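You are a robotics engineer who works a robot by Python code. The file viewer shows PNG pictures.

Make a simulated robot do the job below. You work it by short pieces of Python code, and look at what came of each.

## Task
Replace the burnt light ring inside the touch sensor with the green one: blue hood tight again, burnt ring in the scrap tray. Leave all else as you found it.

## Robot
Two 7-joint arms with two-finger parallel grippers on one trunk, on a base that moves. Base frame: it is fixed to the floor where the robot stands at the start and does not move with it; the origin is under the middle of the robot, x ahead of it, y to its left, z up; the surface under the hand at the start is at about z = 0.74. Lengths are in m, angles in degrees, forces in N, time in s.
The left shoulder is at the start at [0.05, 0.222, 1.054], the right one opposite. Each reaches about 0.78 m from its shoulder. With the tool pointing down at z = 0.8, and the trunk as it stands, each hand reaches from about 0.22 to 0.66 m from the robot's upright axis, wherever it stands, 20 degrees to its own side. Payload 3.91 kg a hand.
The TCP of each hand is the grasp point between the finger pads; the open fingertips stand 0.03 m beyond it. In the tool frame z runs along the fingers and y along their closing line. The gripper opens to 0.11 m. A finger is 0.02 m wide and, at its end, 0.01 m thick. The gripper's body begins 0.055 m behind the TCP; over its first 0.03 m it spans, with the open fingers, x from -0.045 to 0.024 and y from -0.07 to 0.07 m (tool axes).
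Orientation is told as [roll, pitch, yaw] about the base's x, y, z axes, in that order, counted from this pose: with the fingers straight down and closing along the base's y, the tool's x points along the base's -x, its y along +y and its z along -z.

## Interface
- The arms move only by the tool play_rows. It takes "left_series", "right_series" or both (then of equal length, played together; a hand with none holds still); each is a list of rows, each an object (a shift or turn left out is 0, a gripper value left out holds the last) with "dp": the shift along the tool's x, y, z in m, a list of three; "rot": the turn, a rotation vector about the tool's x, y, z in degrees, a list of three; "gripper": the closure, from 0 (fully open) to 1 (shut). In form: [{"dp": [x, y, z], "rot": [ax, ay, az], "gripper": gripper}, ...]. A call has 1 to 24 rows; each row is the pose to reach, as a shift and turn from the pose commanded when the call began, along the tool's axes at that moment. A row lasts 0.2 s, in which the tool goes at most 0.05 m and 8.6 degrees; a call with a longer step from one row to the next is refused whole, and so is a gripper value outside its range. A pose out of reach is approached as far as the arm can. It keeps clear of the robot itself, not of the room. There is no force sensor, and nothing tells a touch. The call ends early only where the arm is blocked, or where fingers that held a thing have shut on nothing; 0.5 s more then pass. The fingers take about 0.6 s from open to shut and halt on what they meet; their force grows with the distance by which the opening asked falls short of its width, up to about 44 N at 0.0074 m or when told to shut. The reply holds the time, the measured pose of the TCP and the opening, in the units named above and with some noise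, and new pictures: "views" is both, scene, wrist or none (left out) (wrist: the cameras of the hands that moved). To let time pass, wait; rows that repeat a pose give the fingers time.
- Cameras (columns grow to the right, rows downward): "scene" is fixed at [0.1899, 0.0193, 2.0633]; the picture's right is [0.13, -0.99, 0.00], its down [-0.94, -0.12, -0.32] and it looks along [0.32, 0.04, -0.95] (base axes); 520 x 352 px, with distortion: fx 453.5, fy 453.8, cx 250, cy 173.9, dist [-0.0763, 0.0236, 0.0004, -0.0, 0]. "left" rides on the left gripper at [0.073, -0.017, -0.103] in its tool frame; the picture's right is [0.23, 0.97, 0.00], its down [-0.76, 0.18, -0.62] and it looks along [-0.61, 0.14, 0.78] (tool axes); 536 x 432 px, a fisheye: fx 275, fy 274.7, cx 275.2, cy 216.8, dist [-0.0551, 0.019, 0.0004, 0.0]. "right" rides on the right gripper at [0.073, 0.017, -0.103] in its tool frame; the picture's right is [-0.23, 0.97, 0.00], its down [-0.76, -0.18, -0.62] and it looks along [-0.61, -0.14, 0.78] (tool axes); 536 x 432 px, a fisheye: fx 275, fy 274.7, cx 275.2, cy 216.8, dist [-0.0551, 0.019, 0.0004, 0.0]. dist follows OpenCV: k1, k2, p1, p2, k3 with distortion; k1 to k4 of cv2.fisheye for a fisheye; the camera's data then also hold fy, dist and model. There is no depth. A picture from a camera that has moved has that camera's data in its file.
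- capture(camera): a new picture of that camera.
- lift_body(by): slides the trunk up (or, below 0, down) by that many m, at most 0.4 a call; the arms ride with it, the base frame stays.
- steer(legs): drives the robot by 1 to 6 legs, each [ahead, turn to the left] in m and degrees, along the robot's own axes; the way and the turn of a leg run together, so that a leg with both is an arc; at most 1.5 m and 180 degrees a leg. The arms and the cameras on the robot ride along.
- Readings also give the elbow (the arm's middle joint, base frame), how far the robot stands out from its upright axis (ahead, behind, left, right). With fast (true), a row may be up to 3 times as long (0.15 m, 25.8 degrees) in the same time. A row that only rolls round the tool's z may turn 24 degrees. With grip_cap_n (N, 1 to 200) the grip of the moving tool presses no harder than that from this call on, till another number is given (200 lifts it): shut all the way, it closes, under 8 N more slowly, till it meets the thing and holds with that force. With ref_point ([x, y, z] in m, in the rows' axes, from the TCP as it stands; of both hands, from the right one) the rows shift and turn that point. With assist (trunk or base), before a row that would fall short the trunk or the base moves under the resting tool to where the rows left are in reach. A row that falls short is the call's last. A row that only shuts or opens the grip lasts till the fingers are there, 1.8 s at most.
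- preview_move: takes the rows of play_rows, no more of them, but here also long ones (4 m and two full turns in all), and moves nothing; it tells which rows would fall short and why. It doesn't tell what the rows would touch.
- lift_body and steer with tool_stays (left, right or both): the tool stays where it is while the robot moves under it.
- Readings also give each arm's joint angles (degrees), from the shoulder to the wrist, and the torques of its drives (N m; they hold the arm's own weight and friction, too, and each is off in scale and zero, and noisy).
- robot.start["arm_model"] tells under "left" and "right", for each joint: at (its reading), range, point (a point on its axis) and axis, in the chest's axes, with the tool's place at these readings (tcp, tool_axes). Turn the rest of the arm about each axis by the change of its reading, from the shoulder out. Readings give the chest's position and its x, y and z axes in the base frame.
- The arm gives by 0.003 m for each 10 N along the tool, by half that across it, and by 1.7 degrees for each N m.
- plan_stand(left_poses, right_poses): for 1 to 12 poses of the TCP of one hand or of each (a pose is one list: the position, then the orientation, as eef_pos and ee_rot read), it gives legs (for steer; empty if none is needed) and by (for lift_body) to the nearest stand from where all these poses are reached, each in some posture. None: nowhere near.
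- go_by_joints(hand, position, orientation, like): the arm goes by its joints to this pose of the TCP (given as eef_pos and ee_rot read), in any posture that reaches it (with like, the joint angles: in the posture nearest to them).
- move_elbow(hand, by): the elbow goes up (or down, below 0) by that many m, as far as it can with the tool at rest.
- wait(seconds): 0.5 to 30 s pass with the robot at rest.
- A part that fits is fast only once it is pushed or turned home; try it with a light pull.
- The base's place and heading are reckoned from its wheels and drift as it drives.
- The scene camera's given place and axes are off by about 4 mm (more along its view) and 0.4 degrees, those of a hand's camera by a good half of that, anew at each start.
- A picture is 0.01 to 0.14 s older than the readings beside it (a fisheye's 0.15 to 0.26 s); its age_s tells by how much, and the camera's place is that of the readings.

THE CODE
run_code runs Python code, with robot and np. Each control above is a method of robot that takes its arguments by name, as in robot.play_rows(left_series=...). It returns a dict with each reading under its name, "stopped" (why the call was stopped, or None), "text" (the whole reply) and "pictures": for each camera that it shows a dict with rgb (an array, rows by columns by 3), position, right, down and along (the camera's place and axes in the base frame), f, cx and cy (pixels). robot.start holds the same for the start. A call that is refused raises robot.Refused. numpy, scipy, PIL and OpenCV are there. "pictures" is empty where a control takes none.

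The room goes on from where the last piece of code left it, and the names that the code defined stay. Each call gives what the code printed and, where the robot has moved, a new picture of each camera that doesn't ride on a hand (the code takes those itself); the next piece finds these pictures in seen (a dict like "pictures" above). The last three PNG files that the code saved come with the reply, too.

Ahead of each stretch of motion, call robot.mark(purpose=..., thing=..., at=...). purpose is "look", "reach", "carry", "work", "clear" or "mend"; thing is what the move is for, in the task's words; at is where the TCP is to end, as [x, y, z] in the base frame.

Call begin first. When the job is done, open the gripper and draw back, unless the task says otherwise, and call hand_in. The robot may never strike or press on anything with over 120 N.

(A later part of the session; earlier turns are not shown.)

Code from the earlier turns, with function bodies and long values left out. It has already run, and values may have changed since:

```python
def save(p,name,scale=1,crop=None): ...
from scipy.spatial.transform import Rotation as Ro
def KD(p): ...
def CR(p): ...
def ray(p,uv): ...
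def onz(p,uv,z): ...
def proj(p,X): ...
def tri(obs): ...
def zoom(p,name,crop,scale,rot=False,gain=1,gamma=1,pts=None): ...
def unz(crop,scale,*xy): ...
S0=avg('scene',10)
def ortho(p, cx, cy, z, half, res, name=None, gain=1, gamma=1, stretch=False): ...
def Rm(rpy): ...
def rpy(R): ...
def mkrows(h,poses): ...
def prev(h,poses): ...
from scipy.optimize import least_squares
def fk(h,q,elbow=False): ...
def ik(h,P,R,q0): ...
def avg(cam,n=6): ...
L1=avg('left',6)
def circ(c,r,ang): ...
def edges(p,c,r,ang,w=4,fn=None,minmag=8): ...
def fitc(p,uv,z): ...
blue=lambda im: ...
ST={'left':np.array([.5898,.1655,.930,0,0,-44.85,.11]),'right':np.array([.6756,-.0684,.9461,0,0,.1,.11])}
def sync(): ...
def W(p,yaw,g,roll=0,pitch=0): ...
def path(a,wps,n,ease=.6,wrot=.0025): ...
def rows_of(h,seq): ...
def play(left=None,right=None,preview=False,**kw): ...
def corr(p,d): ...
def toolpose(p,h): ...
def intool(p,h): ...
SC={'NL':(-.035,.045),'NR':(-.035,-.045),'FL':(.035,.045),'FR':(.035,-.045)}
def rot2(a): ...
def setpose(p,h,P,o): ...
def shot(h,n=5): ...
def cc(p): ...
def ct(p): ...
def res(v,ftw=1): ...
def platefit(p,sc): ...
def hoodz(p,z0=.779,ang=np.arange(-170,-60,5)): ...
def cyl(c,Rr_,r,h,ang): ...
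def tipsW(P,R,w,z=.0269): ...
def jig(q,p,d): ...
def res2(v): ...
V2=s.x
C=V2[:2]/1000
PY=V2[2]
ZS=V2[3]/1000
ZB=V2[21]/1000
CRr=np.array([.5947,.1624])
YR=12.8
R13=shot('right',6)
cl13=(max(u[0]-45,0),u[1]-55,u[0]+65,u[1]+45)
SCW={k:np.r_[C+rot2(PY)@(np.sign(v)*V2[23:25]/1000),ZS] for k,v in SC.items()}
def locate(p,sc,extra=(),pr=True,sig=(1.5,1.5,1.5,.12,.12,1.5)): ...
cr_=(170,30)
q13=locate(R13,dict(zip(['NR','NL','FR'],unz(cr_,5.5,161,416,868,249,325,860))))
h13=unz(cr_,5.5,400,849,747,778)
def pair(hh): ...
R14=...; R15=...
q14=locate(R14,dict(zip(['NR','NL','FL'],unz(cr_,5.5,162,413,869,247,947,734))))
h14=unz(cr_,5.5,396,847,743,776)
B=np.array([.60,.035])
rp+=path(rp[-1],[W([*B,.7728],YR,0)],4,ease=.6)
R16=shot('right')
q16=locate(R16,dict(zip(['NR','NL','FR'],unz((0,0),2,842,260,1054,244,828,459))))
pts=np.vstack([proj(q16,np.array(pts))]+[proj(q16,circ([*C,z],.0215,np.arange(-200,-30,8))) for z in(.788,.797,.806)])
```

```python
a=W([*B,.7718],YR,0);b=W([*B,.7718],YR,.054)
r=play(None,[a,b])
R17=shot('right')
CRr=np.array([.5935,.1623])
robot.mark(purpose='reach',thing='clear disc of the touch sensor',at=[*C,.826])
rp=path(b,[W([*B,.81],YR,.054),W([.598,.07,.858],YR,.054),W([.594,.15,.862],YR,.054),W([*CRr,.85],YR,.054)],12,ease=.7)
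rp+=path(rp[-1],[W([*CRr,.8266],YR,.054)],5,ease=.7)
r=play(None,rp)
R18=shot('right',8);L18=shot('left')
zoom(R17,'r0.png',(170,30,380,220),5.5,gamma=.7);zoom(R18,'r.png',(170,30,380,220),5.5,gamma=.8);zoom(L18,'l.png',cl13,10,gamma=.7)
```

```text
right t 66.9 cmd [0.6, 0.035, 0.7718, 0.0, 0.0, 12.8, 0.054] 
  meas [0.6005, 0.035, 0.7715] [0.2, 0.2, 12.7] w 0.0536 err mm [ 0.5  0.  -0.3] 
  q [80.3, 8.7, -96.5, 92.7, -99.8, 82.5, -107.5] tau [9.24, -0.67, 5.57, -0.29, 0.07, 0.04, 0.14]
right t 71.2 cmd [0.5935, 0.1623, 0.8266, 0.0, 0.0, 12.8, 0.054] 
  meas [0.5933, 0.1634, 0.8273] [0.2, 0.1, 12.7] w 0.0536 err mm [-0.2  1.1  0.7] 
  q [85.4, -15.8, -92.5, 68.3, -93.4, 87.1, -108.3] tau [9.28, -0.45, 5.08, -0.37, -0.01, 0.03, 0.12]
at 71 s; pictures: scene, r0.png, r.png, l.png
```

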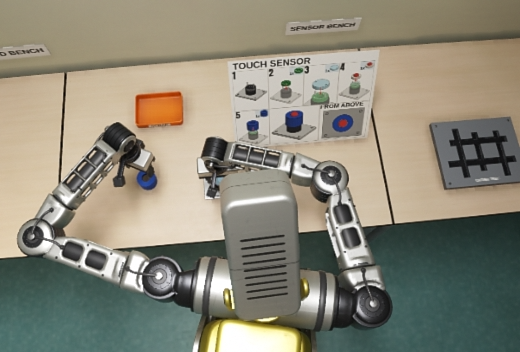

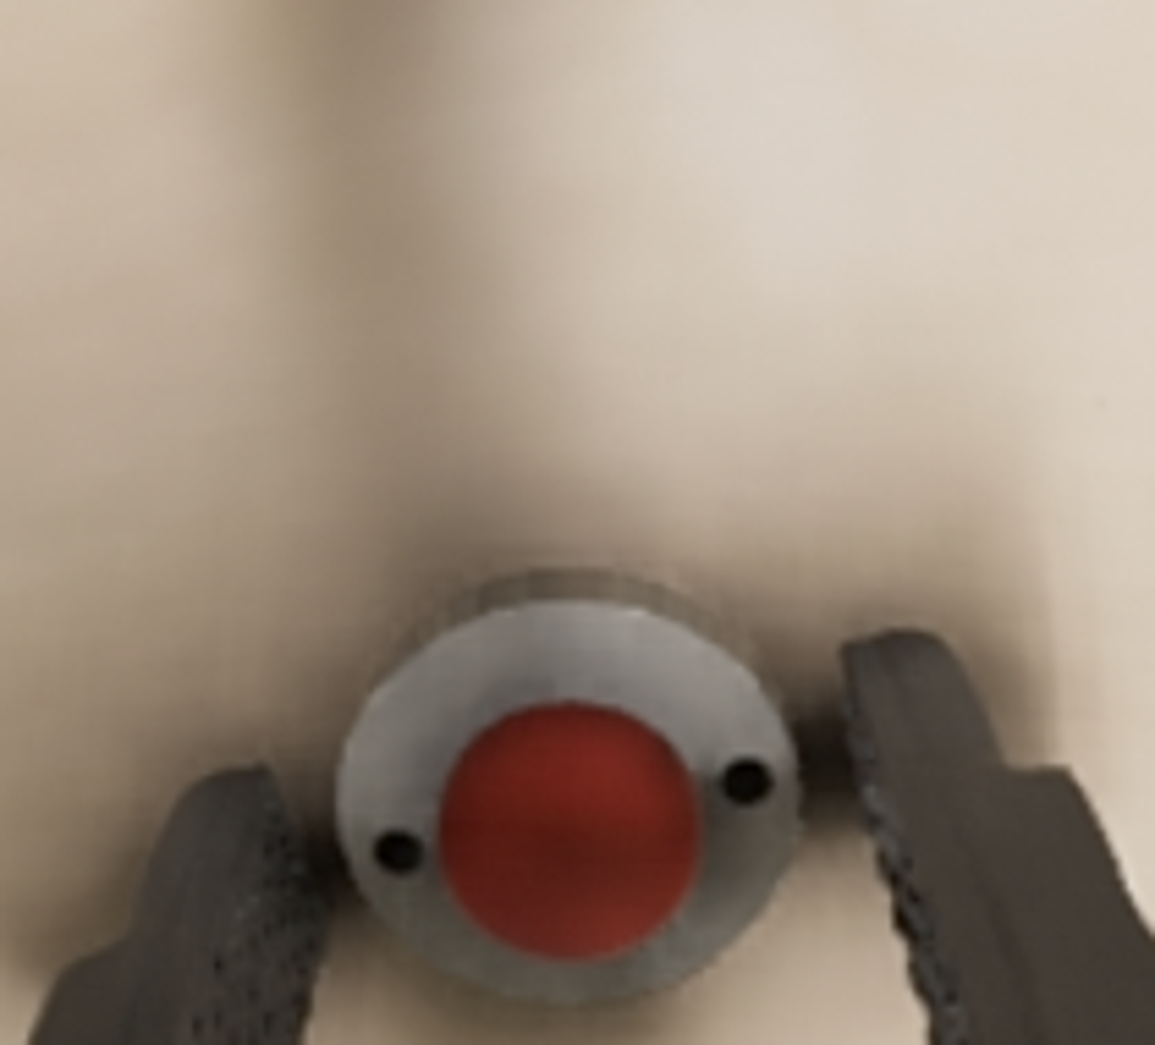

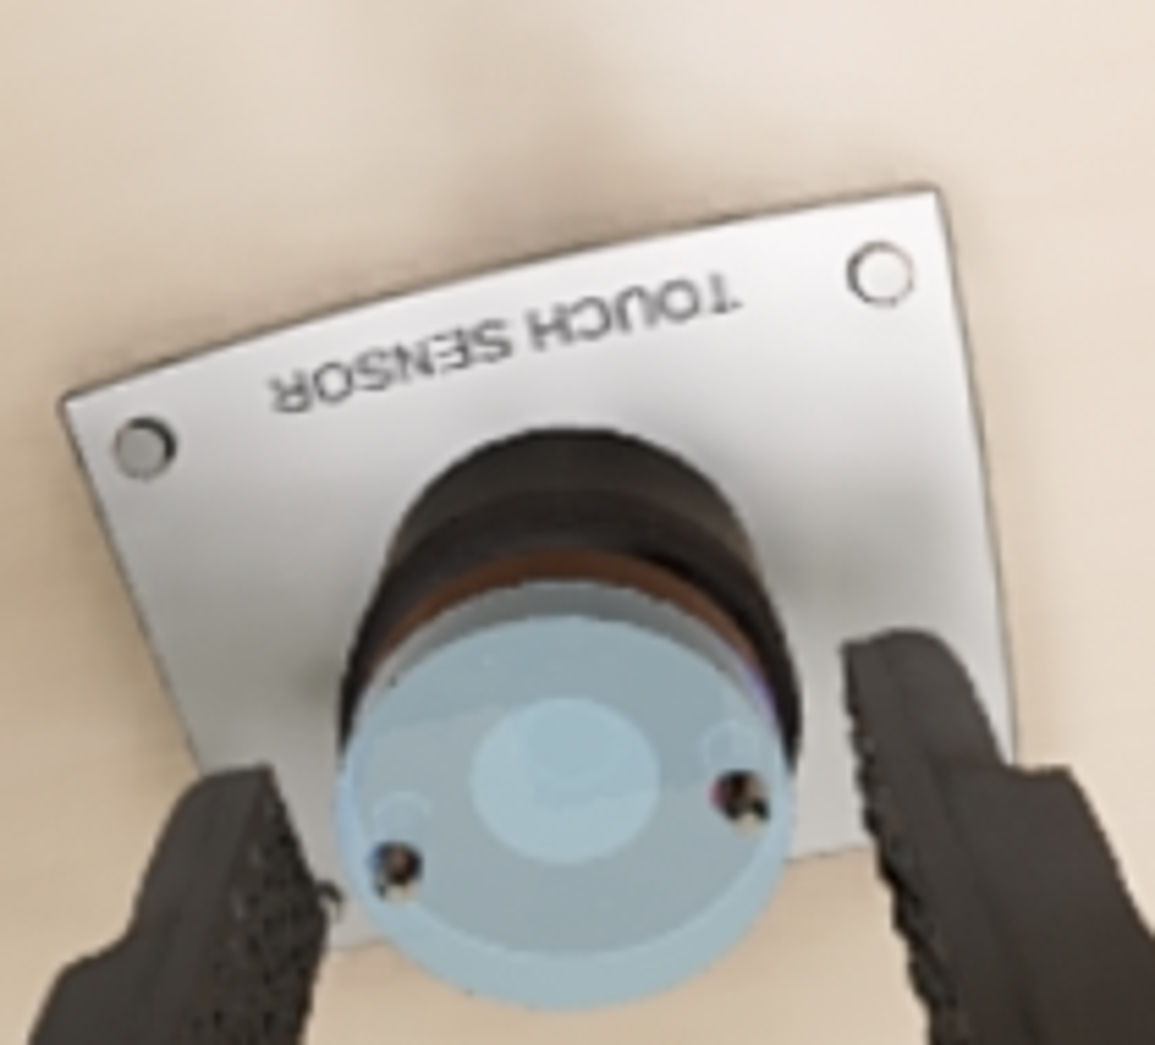

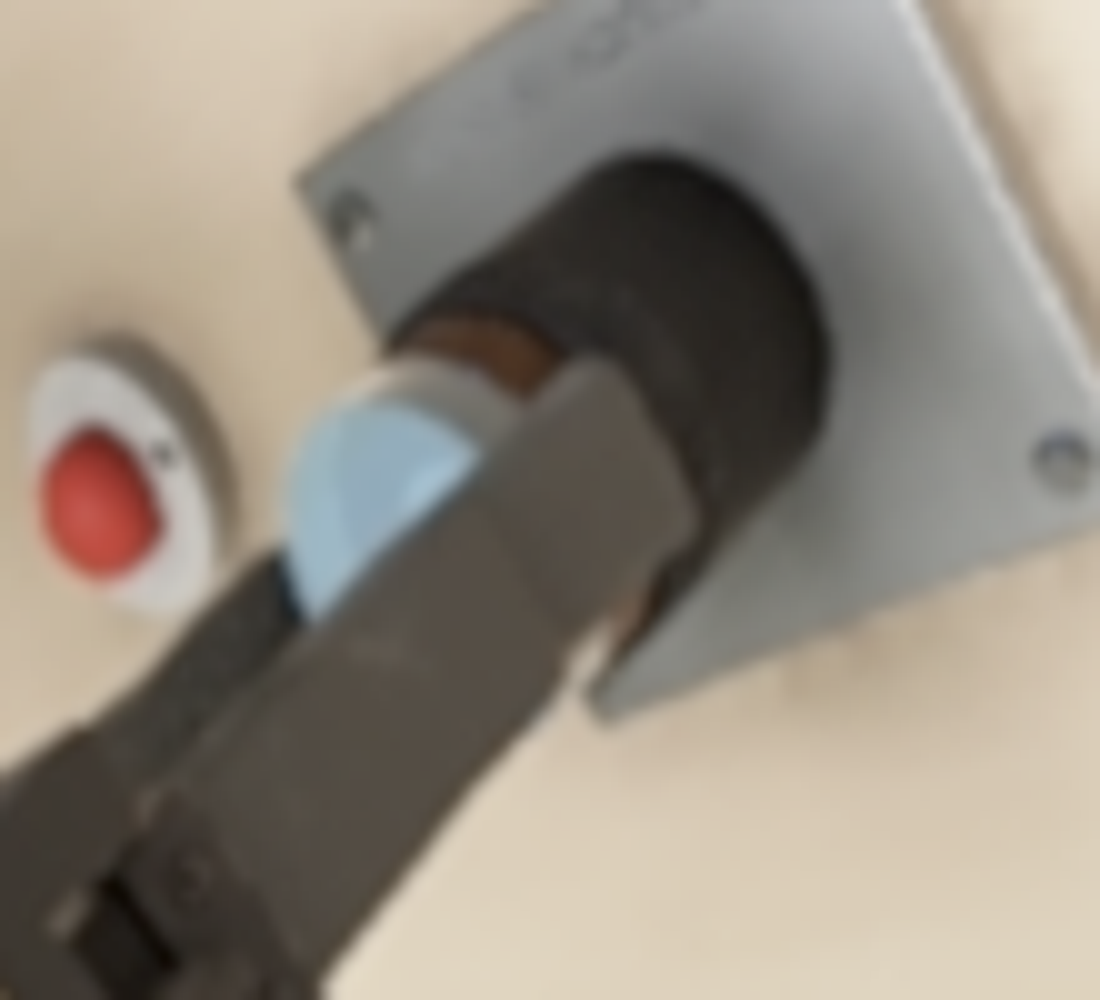

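```python
q18=locate(R18,dict(zip(['NR','NL'],unz(cr_,5.5,144,448,880,273))))
pair(onz(q18,unz(cr_,5.5,394,865,738,793),.806))
if abs(q18['tp'][2]-.826)<.0012:
    robot.mark(purpose='carry',thing='clear disc of the touch sensor',at=[.55,-.40,.87])
    a=W([*CRr,.8266],YR,0)
    r=play(None,[a])
    R19=shot('right',8)
    r=play(None,path(a,[W([*(CRr+[.0005,.0002]),.8516],YR,0)],8,ease=.8))
    R20=shot('right',8);L20=shot('left')
    zoom(L20,'l.png',cl13,10,gamma=.7);zoom(R19,'r0.png',(170,30,380,220),5.5,gamma=.8);zoom(R20,'r.png',(170,30,380,220),5.5,gamma=.8)
```

```text
true [594.47 162.76 825.75] [ 0.2   0.09 12.75] res px [ 0.04 -0.01 -0.04  0.02]
centre [594.78 162.18 806.  ] gap 33.04 yaw 13.26
right t 72.3 cmd [0.5935, 0.1623, 0.8266, 0.0, 0.0, 12.8, 0.0] 
  meas [0.5929, 0.1625, 0.8268] [0.2, 0.2, 12.6] w 0.0421 err mm [-0.6  0.2  0.2] 
  q [85.5, -15.8, -92.4, 68.3, -93.4, 87.2, -108.2] tau [9.44, -0.12, 5.36, -0.44, 0.03, 0.03, 0.11]
right t 74.1 cmd [0.594, 0.1625, 0.8516, 0.0, 0.0, 12.8, 0.0] 
  meas [0.594, 0.1628, 0.8505] [0.2, 0.1, 12.6] w 0.0417 err mm [ 0.   0.3 -1.1] 
  q [88.0, -15.7, -90.3, 68.9, -91.7, 89.4, -108.0] tau [9.68, -0.09, 5.57, -0.54, 0.1, 0.03, 0.13]
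at 74 s; pictures: scene, l.png, r0.png, r.png
```

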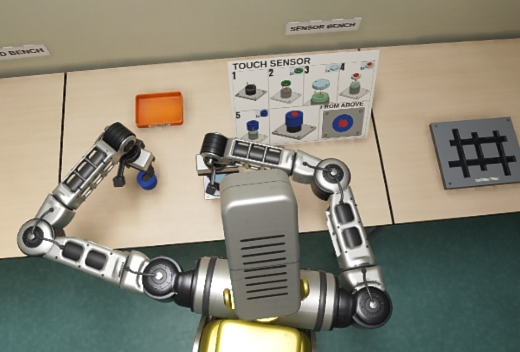

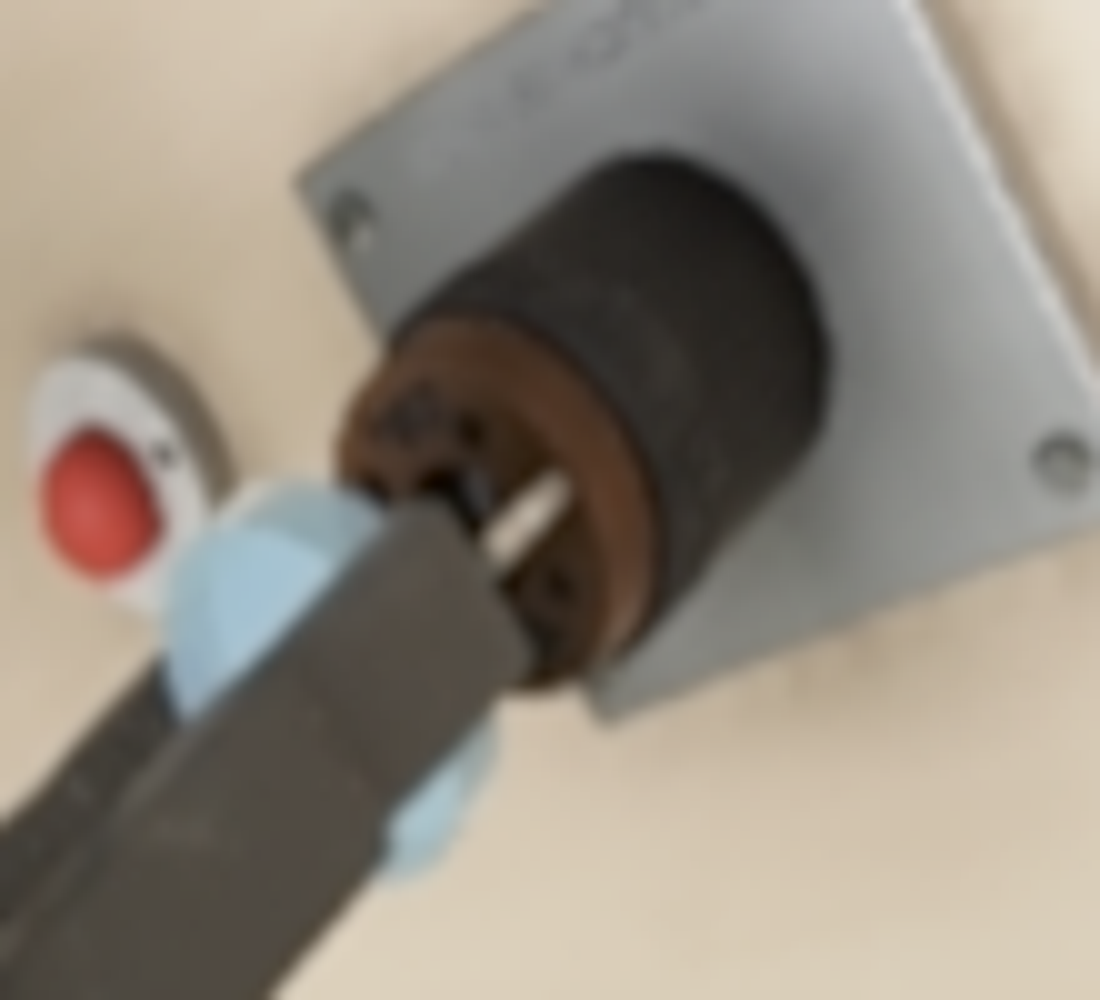

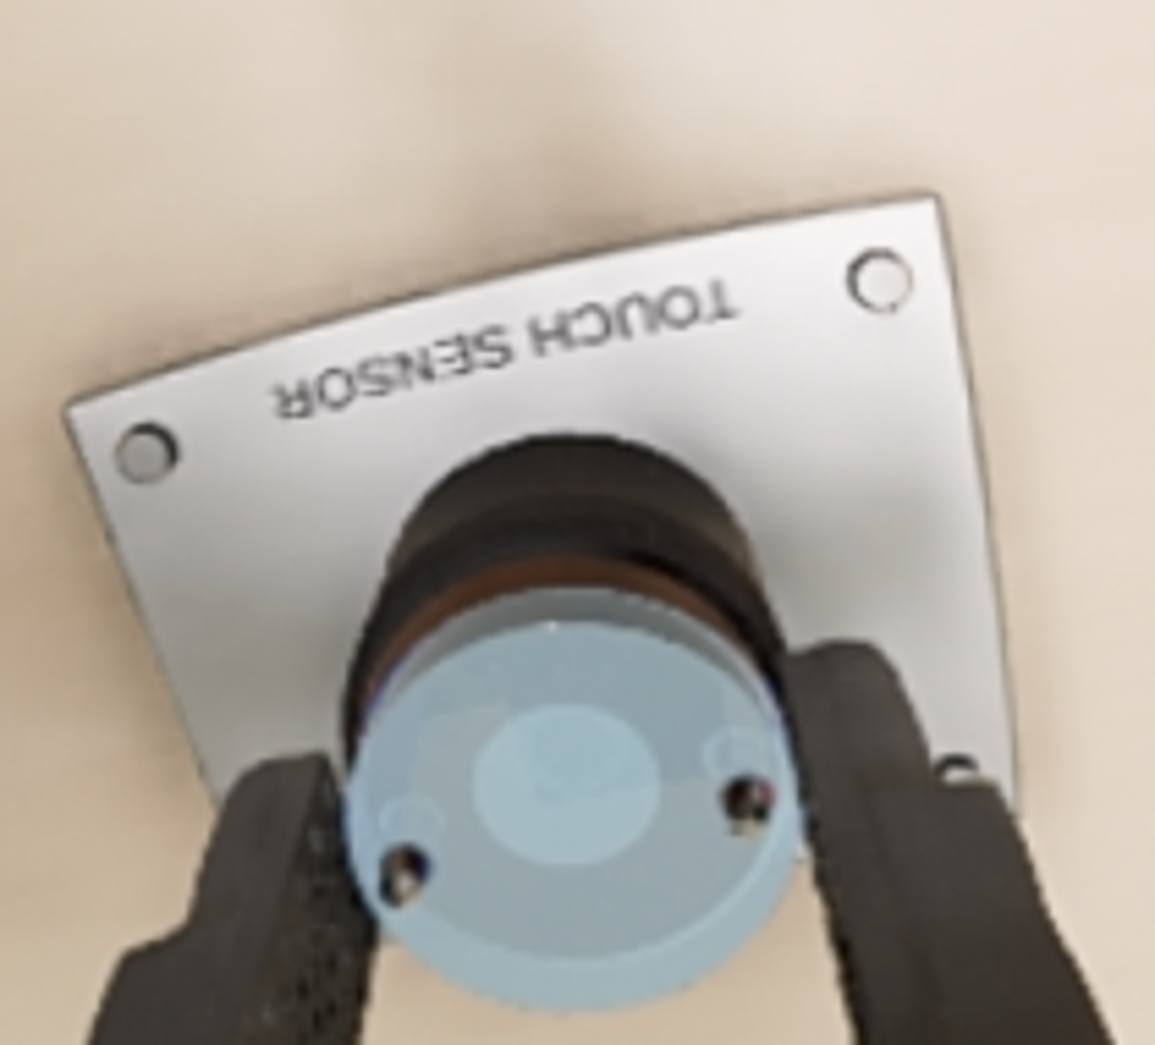

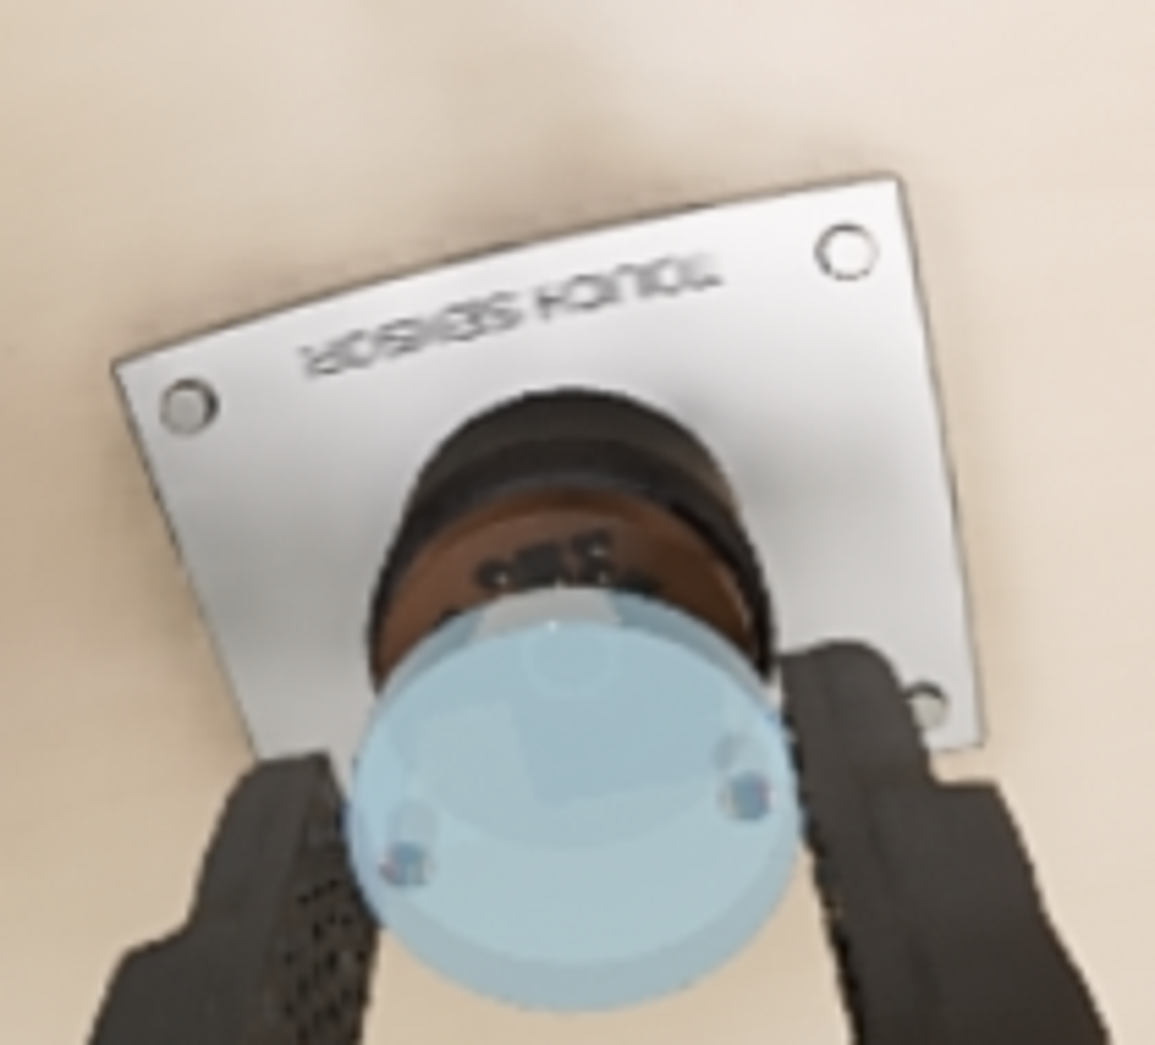

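```python
q19=locate(R19,dict(zip(['NR','NL'],unz(cr_,5.5,146,453,879,280))))
q20=locate(R20,dict(zip(['NR','NL','FL'],unz(cr_,5.5,188,406,846,251,924,705))))
CL=np.array([.5955,.1635]);YL=13.3
robot.mark(purpose='reach',thing='burnt ring',at=[*C,.817])
rp=path(ST['right'],[W([.594,.11,.866],YR,0),W([.60,-.39,.87],5,0)],15,ease=.8)
lp=[ST['left']]*3+path(ST['left'],[W([.593,.19,.878],10,.055),W([*CL,.86],YL,.054),W([*CL,.843],YL,.054)],12,ease=.9,wrot=.001)
r=play(lp,rp)
L21=shot('left',8);cl_=(170,30)
zoom(L21,'l.png',(170,30,380,220),5.5,gamma=.7)
```

```text
true [593.7 162.8 826.2] [ 0.2   0.19 12.83] res px [ 0.02  0.   -0.02  0.01]
true [593.64 162.72 848.89] [ 0.2   0.09 12.66] res px [ 0.13  0.07  0.01 -0.19 -0.14  0.11]
Traceback (most recent call last):
  File "code39", line 8, in <module>
    r=play(lp,rp)
  File "code10", line 29, in play
    r=robot.play_rows(**a,**kw);LAST.update(r)
Refused: row 7 steps farther than a row can; nothing moved
at 74 s; pictures: scene
```

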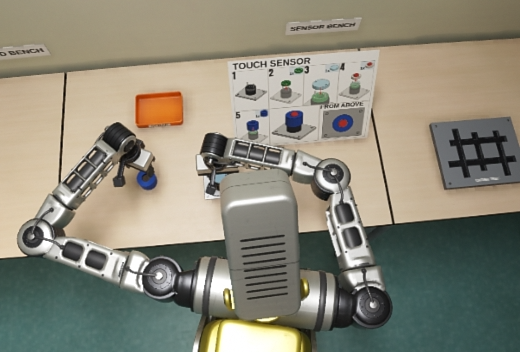

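```python
def auto(a,wps,nmin=3,vmax=.046,**kw):
    for n in range(nmin,60):
        s=path(a,wps,n,**kw);P=np.array([a]+s)
        if np.linalg.norm(np.diff(P[:,:3],axis=0),axis=1).max()<vmax and np.linalg.norm(np.diff(P[:,3:6],axis=0),axis=1).max()<8.3:return s
rp=auto(ST['right'],[W([.594,.11,.866],YR,0),W([.60,-.39,.87],5,0)],ease=.8)
lp=[ST['left']]*4+path(ST['left'],[W([.593,.19,.878],10,.055),W([*CL,.86],YL,.054),W([*CL,.843],YL,.054)],len(rp)-4,ease=.9,wrot=.001)
r=play(lp,rp)
L21=shot('left',8);cl_=(170,30)
zoom(L21,'l.png',(170,30,380,220),5.5,gamma=.7)
```

```text
left t 78.0 cmd [0.5955, 0.1635, 0.843, 0.0, 0.0, 13.3, 0.054] 
  meas [0.5936, 0.1629, 0.8425] [-0.2, 0.1, 13.3] w 0.054 err mm [-1.9 -0.6 -0.5] 
  q [83.4, 47.5, -86.5, 118.3, 85.6, -90.8, 83.8] tau [10.67, 0.18, 6.06, 1.57, 0.01, 0.03, 0.15]
right t 78.0 cmd [0.6, -0.39, 0.87, 0.0, 0.0, 5.0, 0.0] 
  meas [0.5988, -0.3899, 0.8696] [-0.3, 0.1, 5.0] w 0.0417 err mm [-1.2  0.1 -0.4] 
  q [85.5, 80.1, -83.9, 109.1, -90.3, 91.8, -155.9] tau [5.98, 0.83, 5.71, -0.62, -0.12, 0.06, 0.11]
at 78 s; pictures: scene, l.png
```

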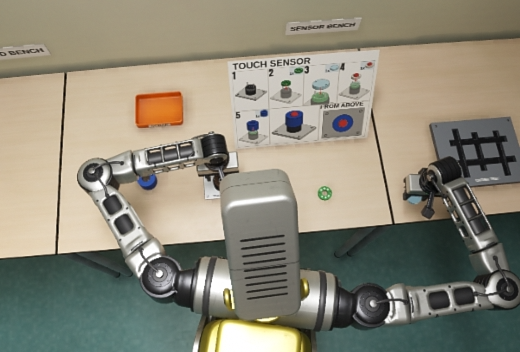

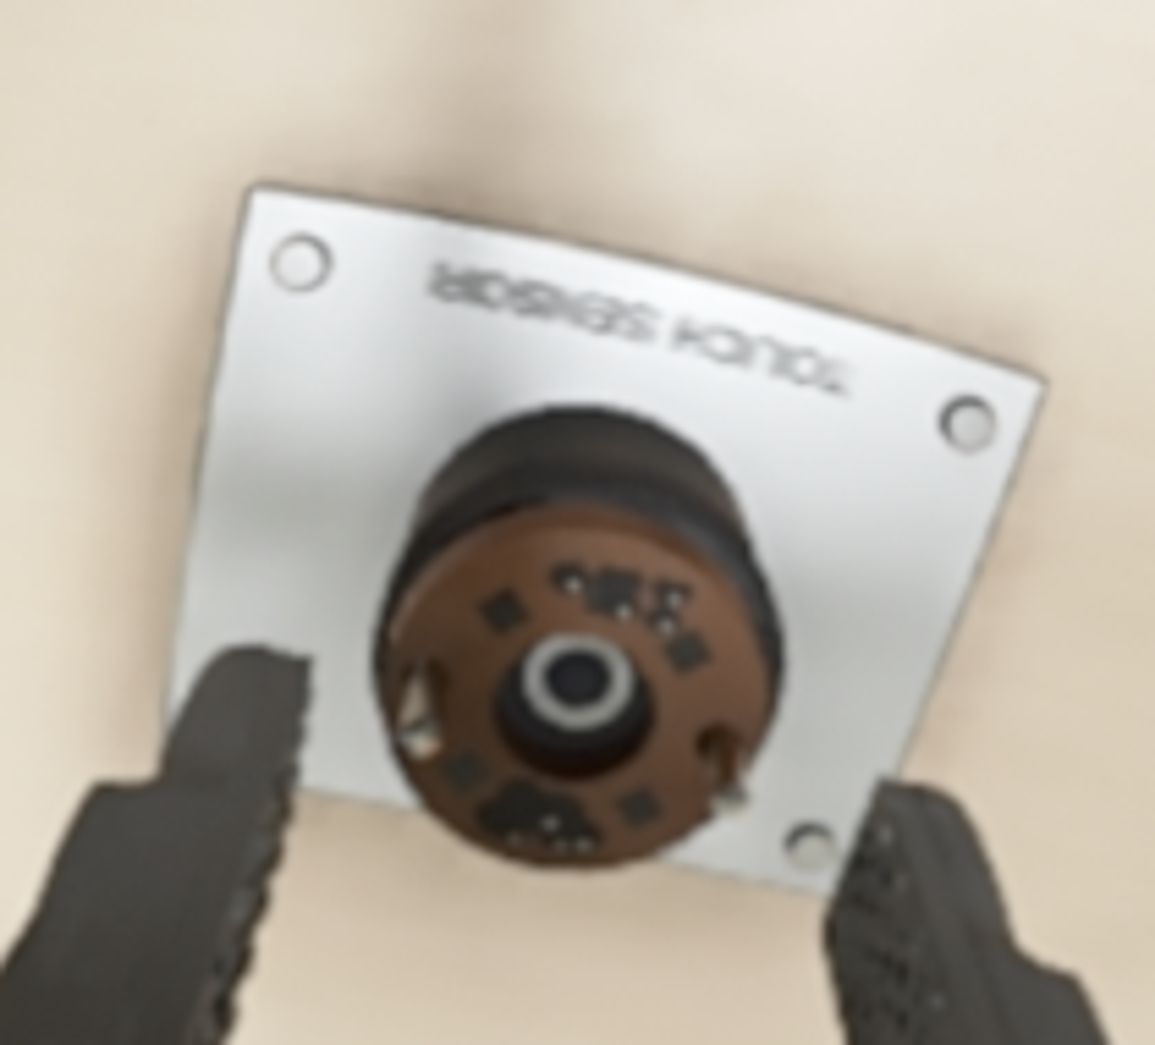

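```python
q21=locate(L21,dict(zip(['NR','NL','FL'],unz(cl_,5.5,301,263,967,423,810,845))))
pair(onz(q21,unz(cl_,5.5,417,740,727,801),.8105))
ee=edges(q21,[*C,.797],.0215,np.arange(-50,70,5),2);print(fitc(q21,ee,.797))
dxy=C-q21['tp'][:2];print(dxy)
CL=CL+np.clip(dxy,-.0015,.0015)
r=play(path(ST['left'],[W([*CL,.8173],YL,.054)],5,ease=.8))
L22=shot('left',8)
zoom(L22,'l.png',(170,30,380,220),5.5,gamma=.7)
```

```text
true [594.43 163.18 843.82] [-0.19  0.08 13.78] res px [-0.02 -0.05 -0.05  0.03  0.07  0.03]
centre [594.89 162.53 810.5 ] gap 32.53 yaw 14.11
(array([0.59492129, 0.16236699, 0.02099908]), np.float64(0.09026964691958582))
[ 0.00038008 -0.00044174]
left t 79.2 cmd [0.5959, 0.1631, 0.8173, 0.0, 0.0, 13.3, 0.054] 
  meas [0.5951, 0.1628, 0.8166] [-0.1, 0.1, 13.3] w 0.054 err mm [-0.8 -0.3 -0.7] 
  q [80.4, 47.2, -88.2, 117.4, 81.9, -88.2, 83.4] tau [10.67, 1.04, 6.11, 1.04, 0.03, 0.09, 0.05]
at 79 s; pictures: scene, l.png
```

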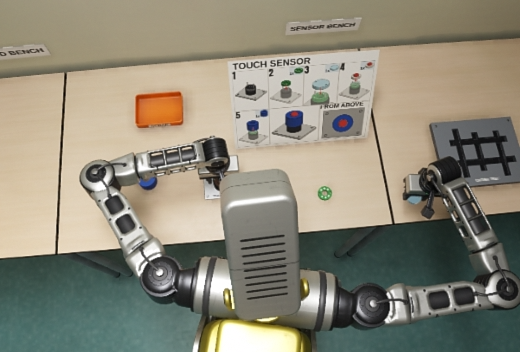

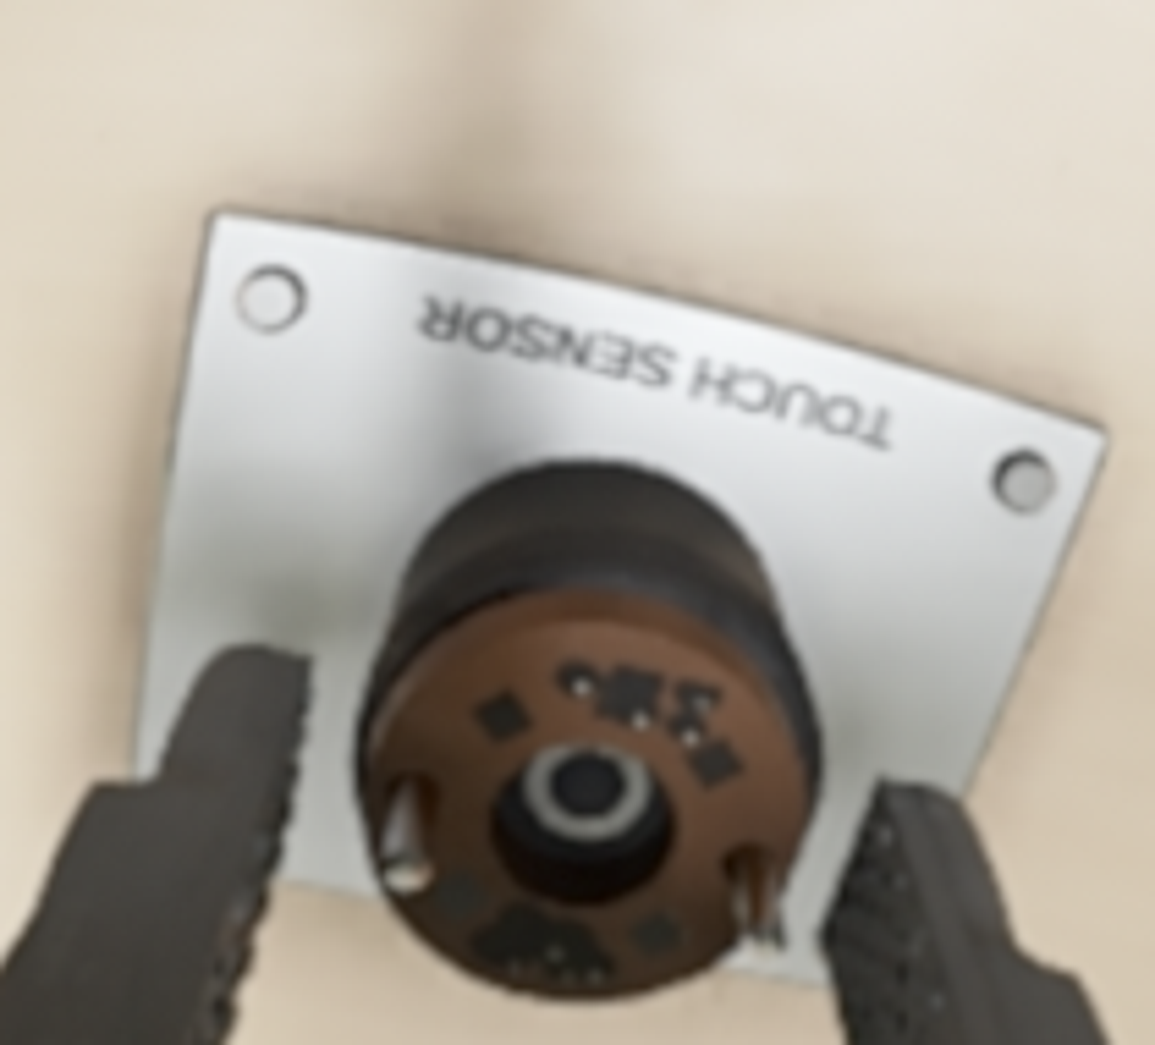

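```python
q22=locate(L22,dict(zip(['NR','NL'],unz(cl_,5.5,272,298,1023,481))))
ee=edges(q22,[*C,.797],.021,np.arange(-30,60,5),2);print(fitc(q22,ee,.797))
for nm,us,ul in(('NL',[137,127],[1021/2,246/2]),('NR',[183.5,123],[885/2,353/2]),('FR',[182,91.5],[936/2,453/2]),('FL',[135.5,95],[1058/2,355/2])):
    print(nm,tri([(S0,np.array(us)),(cc(L1),np.array(ul))]))
zoom(S0,'s.png',(125,82,195,137),12)
if abs(q22['tp'][2]-.8172)<.0012:
    robot.mark(purpose='carry',thing='burnt ring',at=[.80,.38,.776])
    a=W([*CL,.8173],YL,0)
    r=play([a],grip_cap_n=22)
    L23=shot('left',8)
    r=play(path(a,[W([*CL,.8513],YL,0)],10,ease=.7))
    L24=shot('left',8)
    zoom(L23,'l0.png',(170,30,380,220),5.5,gamma=.7);zoom(L24,'l.png',(170,30,380,220),5.5,gamma=.7)
```

```text
true [594.82 162.04 818.61] [-0.1   0.11 13.8 ] res px [-0.05 -0.01  0.05  0.01]
(array([0.59501336, 0.16226003, 0.02091087]), np.float64(0.06156277499671567))
NL (array([0.74365968, 0.45267636, 0.75581873]), [array([-0.,  0.]), array([-0.,  0.])])
NR (array([0.77511037, 0.31137024, 0.75474764]), [array([-1.1,  0.2]), array([-1.8,  1.6])])
FR (array([0.87478178, 0.33345584, 0.77533402]), [array([-1.7,  0.3]), array([-2.6,  2. ])])
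FL (array([0.84424822, 0.47616668, 0.7755269 ]), [array([-0.4,  0.3]), array([-0.4,  0.9])])
at 79 s; pictures: s.png
```

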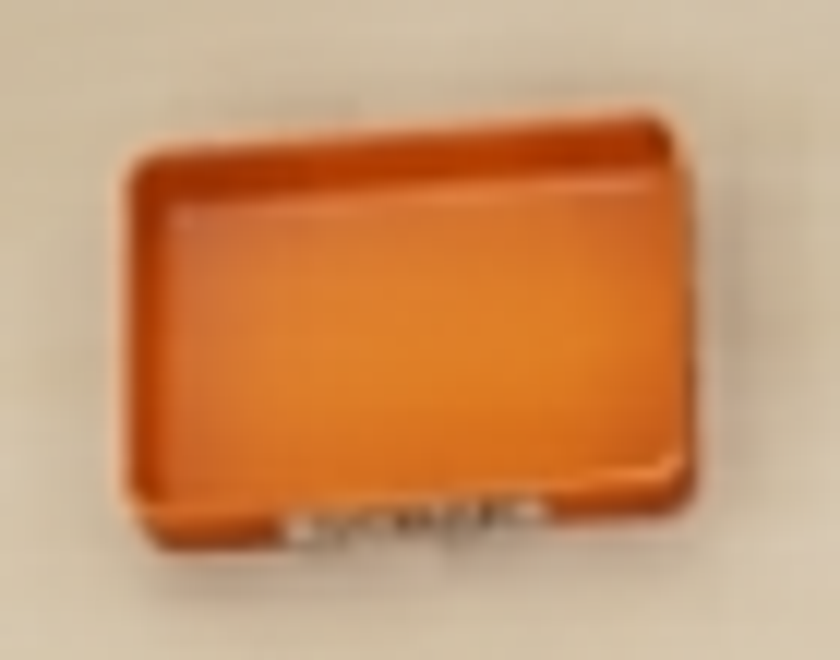

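```python
robot.mark(purpose='carry',thing='burnt ring',at=[.80,.385,.776])
CL=CL+[0,.0003]
a=W([*CL,.8162],YL,0)
r=play([W([*CL,.8162],YL,.05),a],grip_cap_n=22)
L23=shot('left',8)
r=play(path(a,[W([*CL,.851],YL,0)],10,ease=.7))
L24=shot('left',8)
zoom(L23,'l0.png',(170,30,380,220),5.5,gamma=.7);zoom(L24,'l.png',(170,30,380,220),5.5,gamma=.7)
T=np.array([.80,.385])
lpT=auto(ST['left'],[W([.62,.19,.86],YL,0),W([.785,.37,.845],YL,0),W([*T,.815],YL,0)],nmin=11,ease=.8)
play(lpT+[W([*T,.776],YL,0)],preview=True);
```

```text
left t 80.3 cmd [0.5959, 0.1634, 0.8162, 0.0, 0.0, 13.3, 0.0] 
  meas [0.5946, 0.1634, 0.8162] [-0.1, 0.1, 13.3] w 0.0419 err mm [-1.3  0.   0. ] 
  q [80.2, 47.3, -88.3, 117.5, 81.7, -88.1, 83.5] tau [10.75, 0.69, 6.07, 1.28, 0.08, 0.01, 0.11]
left t 82.8 cmd [0.5959, 0.1634, 0.851, 0.0, 0.0, 13.3, 0.0] 
  meas [0.5947, 0.1623, 0.8501] [-0.2, 0.1, 13.3] w 0.0419 err mm [-1.2 -1.1 -0.9] 
  q [84.9, 47.5, -86.6, 118.3, 86.8, -91.1, 83.9] tau [11.03, 0.33, 6.1, 0.52, 0.1, -0.02, 0.12]
every row is in reach
at 83 s; pictures: scene, l0.png, l.png
```

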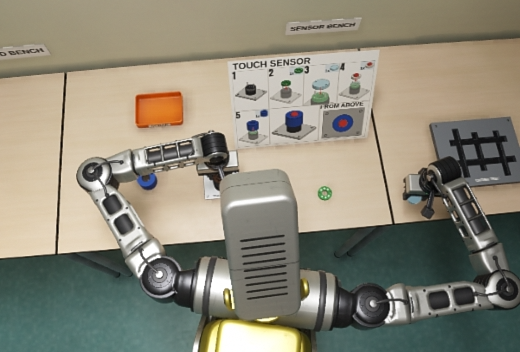

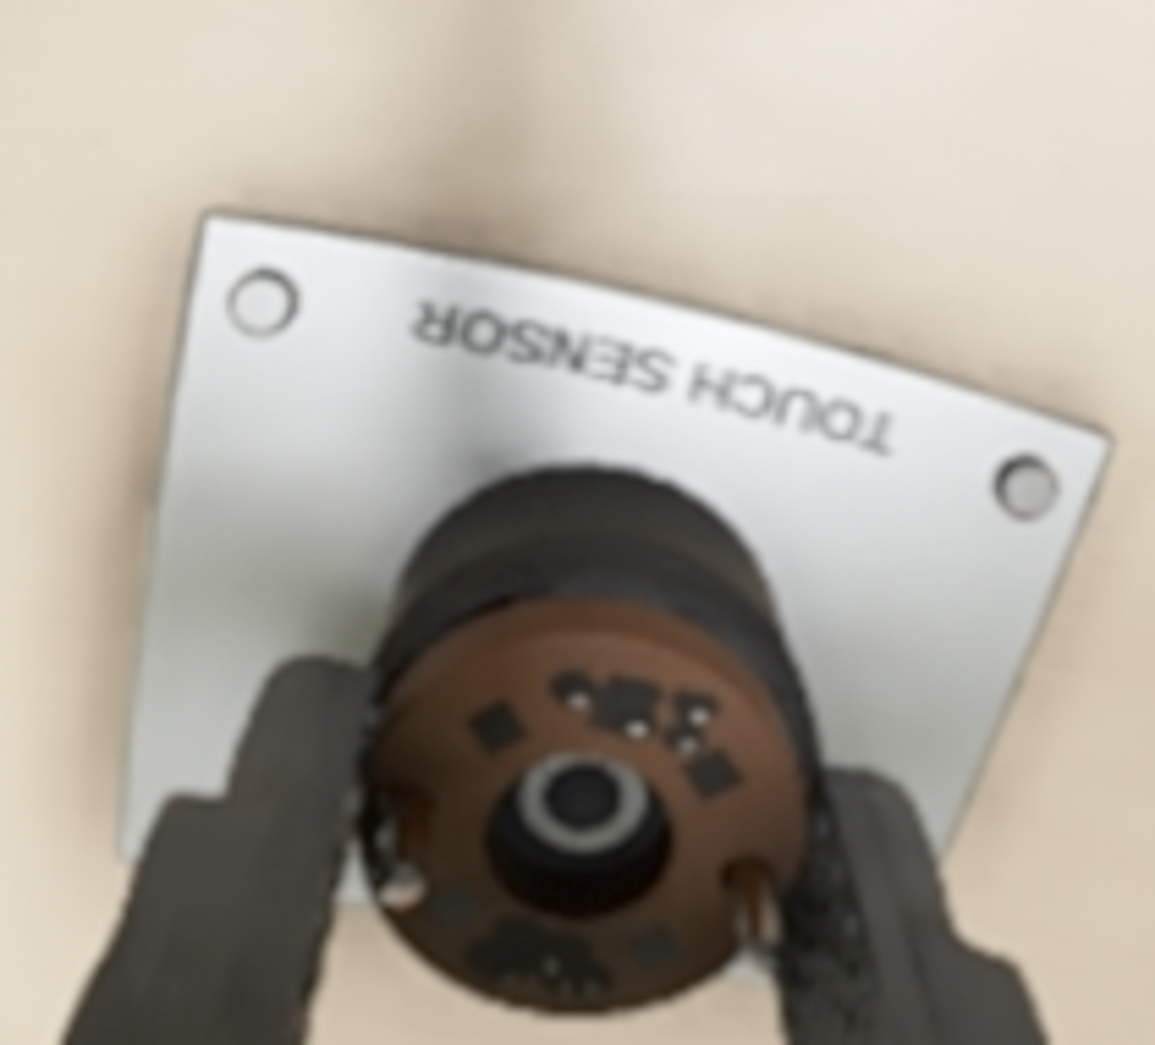

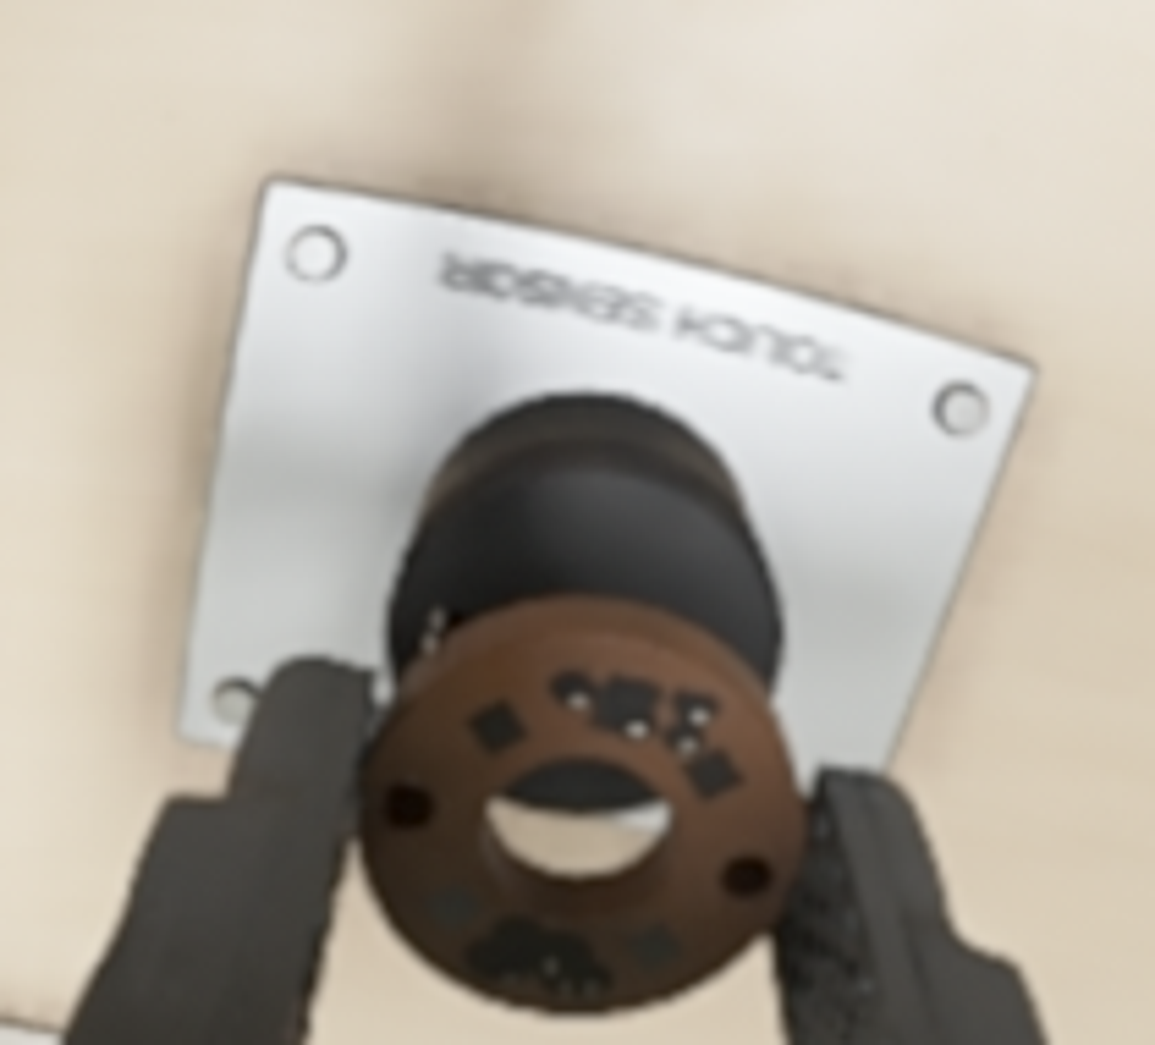

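```python
q23=locate(L23,dict(zip(['NR','NL'],unz(cl_,5.5,262,302,1025,487))))
q24=locate(L24,dict(zip(['NR','NL','FR'],unz(cl_,5.5,316,254,961,408,235,700))))
h24=unz(cl_,5.5,408,806,747,876);pair(onz(q23,h24,.797))
r=play(lpT)
L25=shot('left')
zoom(L25,'l.png',(110,20,450,290),3.5,gamma=.8)
```

```text
true [594.63 162.58 815.86] [-0.11  0.1  13.79] res px [ 0.   -0.   -0.01 -0.  ]
true [595.02 162.65 850.69] [-0.19  0.09 13.8 ] res px [-0.13 -0.27 -0.09  0.16  0.23  0.12]
centre [594.54 162.42 797.  ] gap 32.88 yaw 13.2
left t 85.4 cmd [0.8, 0.385, 0.815, 0.0, 0.0, 13.3, 0.0] 
  meas [0.7965, 0.3829, 0.8132] [-0.1, 0.2, 13.3] w 0.0419 err mm [-3.5 -2.1 -1.8] 
  q [82.1, 38.1, -84.1, 43.6, 85.1, -86.3, 18.6] tau [15.15, 1.74, 4.35, 1.14, -0.03, 0.03, 0.16]
at 85 s; pictures: scene, l.png
```

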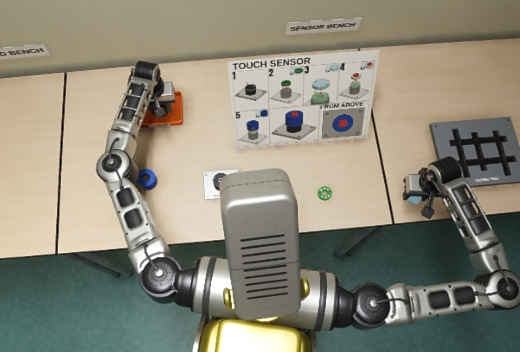

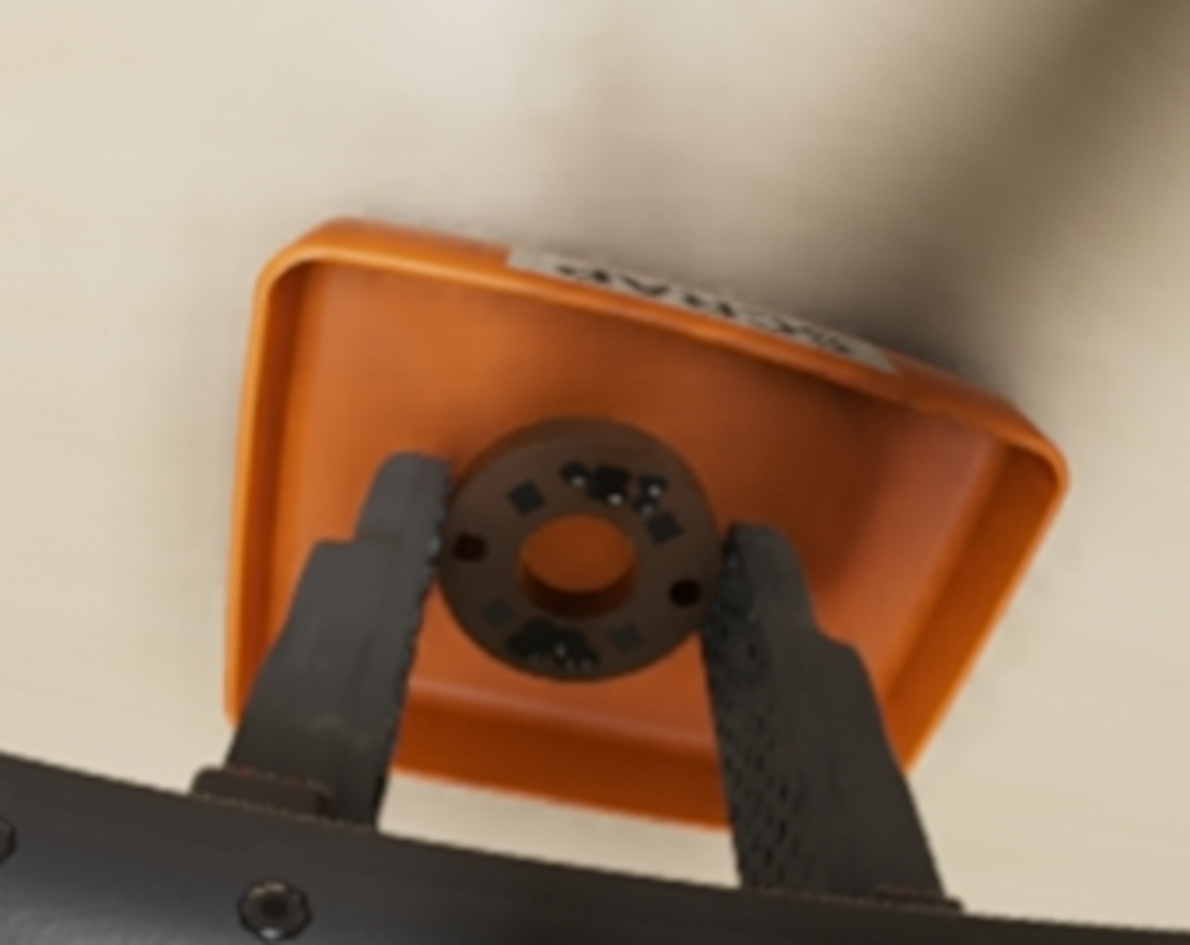

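```python
print(onz(cc(L25),unz((110,20),3.5,620,312,560,803,248,450,1010,610),.773))
a=W([*T,.7755],YL,0);b=W([*T,.7755],YL,.056)
r=play(path(ST['left'],[a],5,ease=.9)+[b])
L26=shot('left',3)
G=np.array([.6085,-.1505]);YG=12.3
robot.mark(purpose='reach',thing='green ring',at=[*G,.772])
lp=auto(b,[W([.797,.382,.825],YL,.056),W([.68,.29,.872],YL,.056),W([.612,.10,.875],13,.056),W([.6085,-.125,.84],YG,.056),W([*G,.802],YG,.056)],ease=.8)
print(len(lp));pv=play(lp+[W([*G,.772],YG,.056)] if len(lp)<24 else lp,preview=True)
if 'every row' in pv['text']:
    r=play(lp)
    L27=shot('left',8);zoom(L27,'l.png',(170,30,380,220),5.5,gamma=.8)
zoom(L26,'l0.png',(110,20,450,290),3.5,gamma=.8)
```

```text
[[0.76351854 0.37339797 0.773     ]
 [0.86071916 0.41022668 0.773     ]
 [0.81034316 0.32761119 0.773     ]
 [0.77734586 0.46591949 0.773     ]]
left t 86.8 cmd [0.8, 0.385, 0.7755, 0.0, 0.0, 13.3, 0.056] 
  meas [0.7986, 0.3825, 0.7747] [-0.2, 0.2, 13.4] w 0.056 err mm [-1.4 -2.5 -0.8] 
  q [78.1, 35.8, -83.5, 39.2, 84.5, -82.3, 16.5] tau [14.82, 1.88, 3.84, 1.42, 0.08, -0.02, 0.16]
22
every row is in reach
left t 91.7 cmd [0.6085, -0.1505, 0.802, 0.0, 0.0, 12.3, 0.056] 
  meas [0.606, -0.1517, 0.8021] [-0.1, 0.1, 12.6] w 0.056 err mm [-2.5 -1.2  0.1] 
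  q [82.2, -14.0, -92.9, 67.6, 83.5, -86.0, 94.5] tau [12.02, -0.96, 5.59, 1.51, 0.0, 0.11, 0.17]
at 92 s; pictures: scene, l.png, l0.png
```

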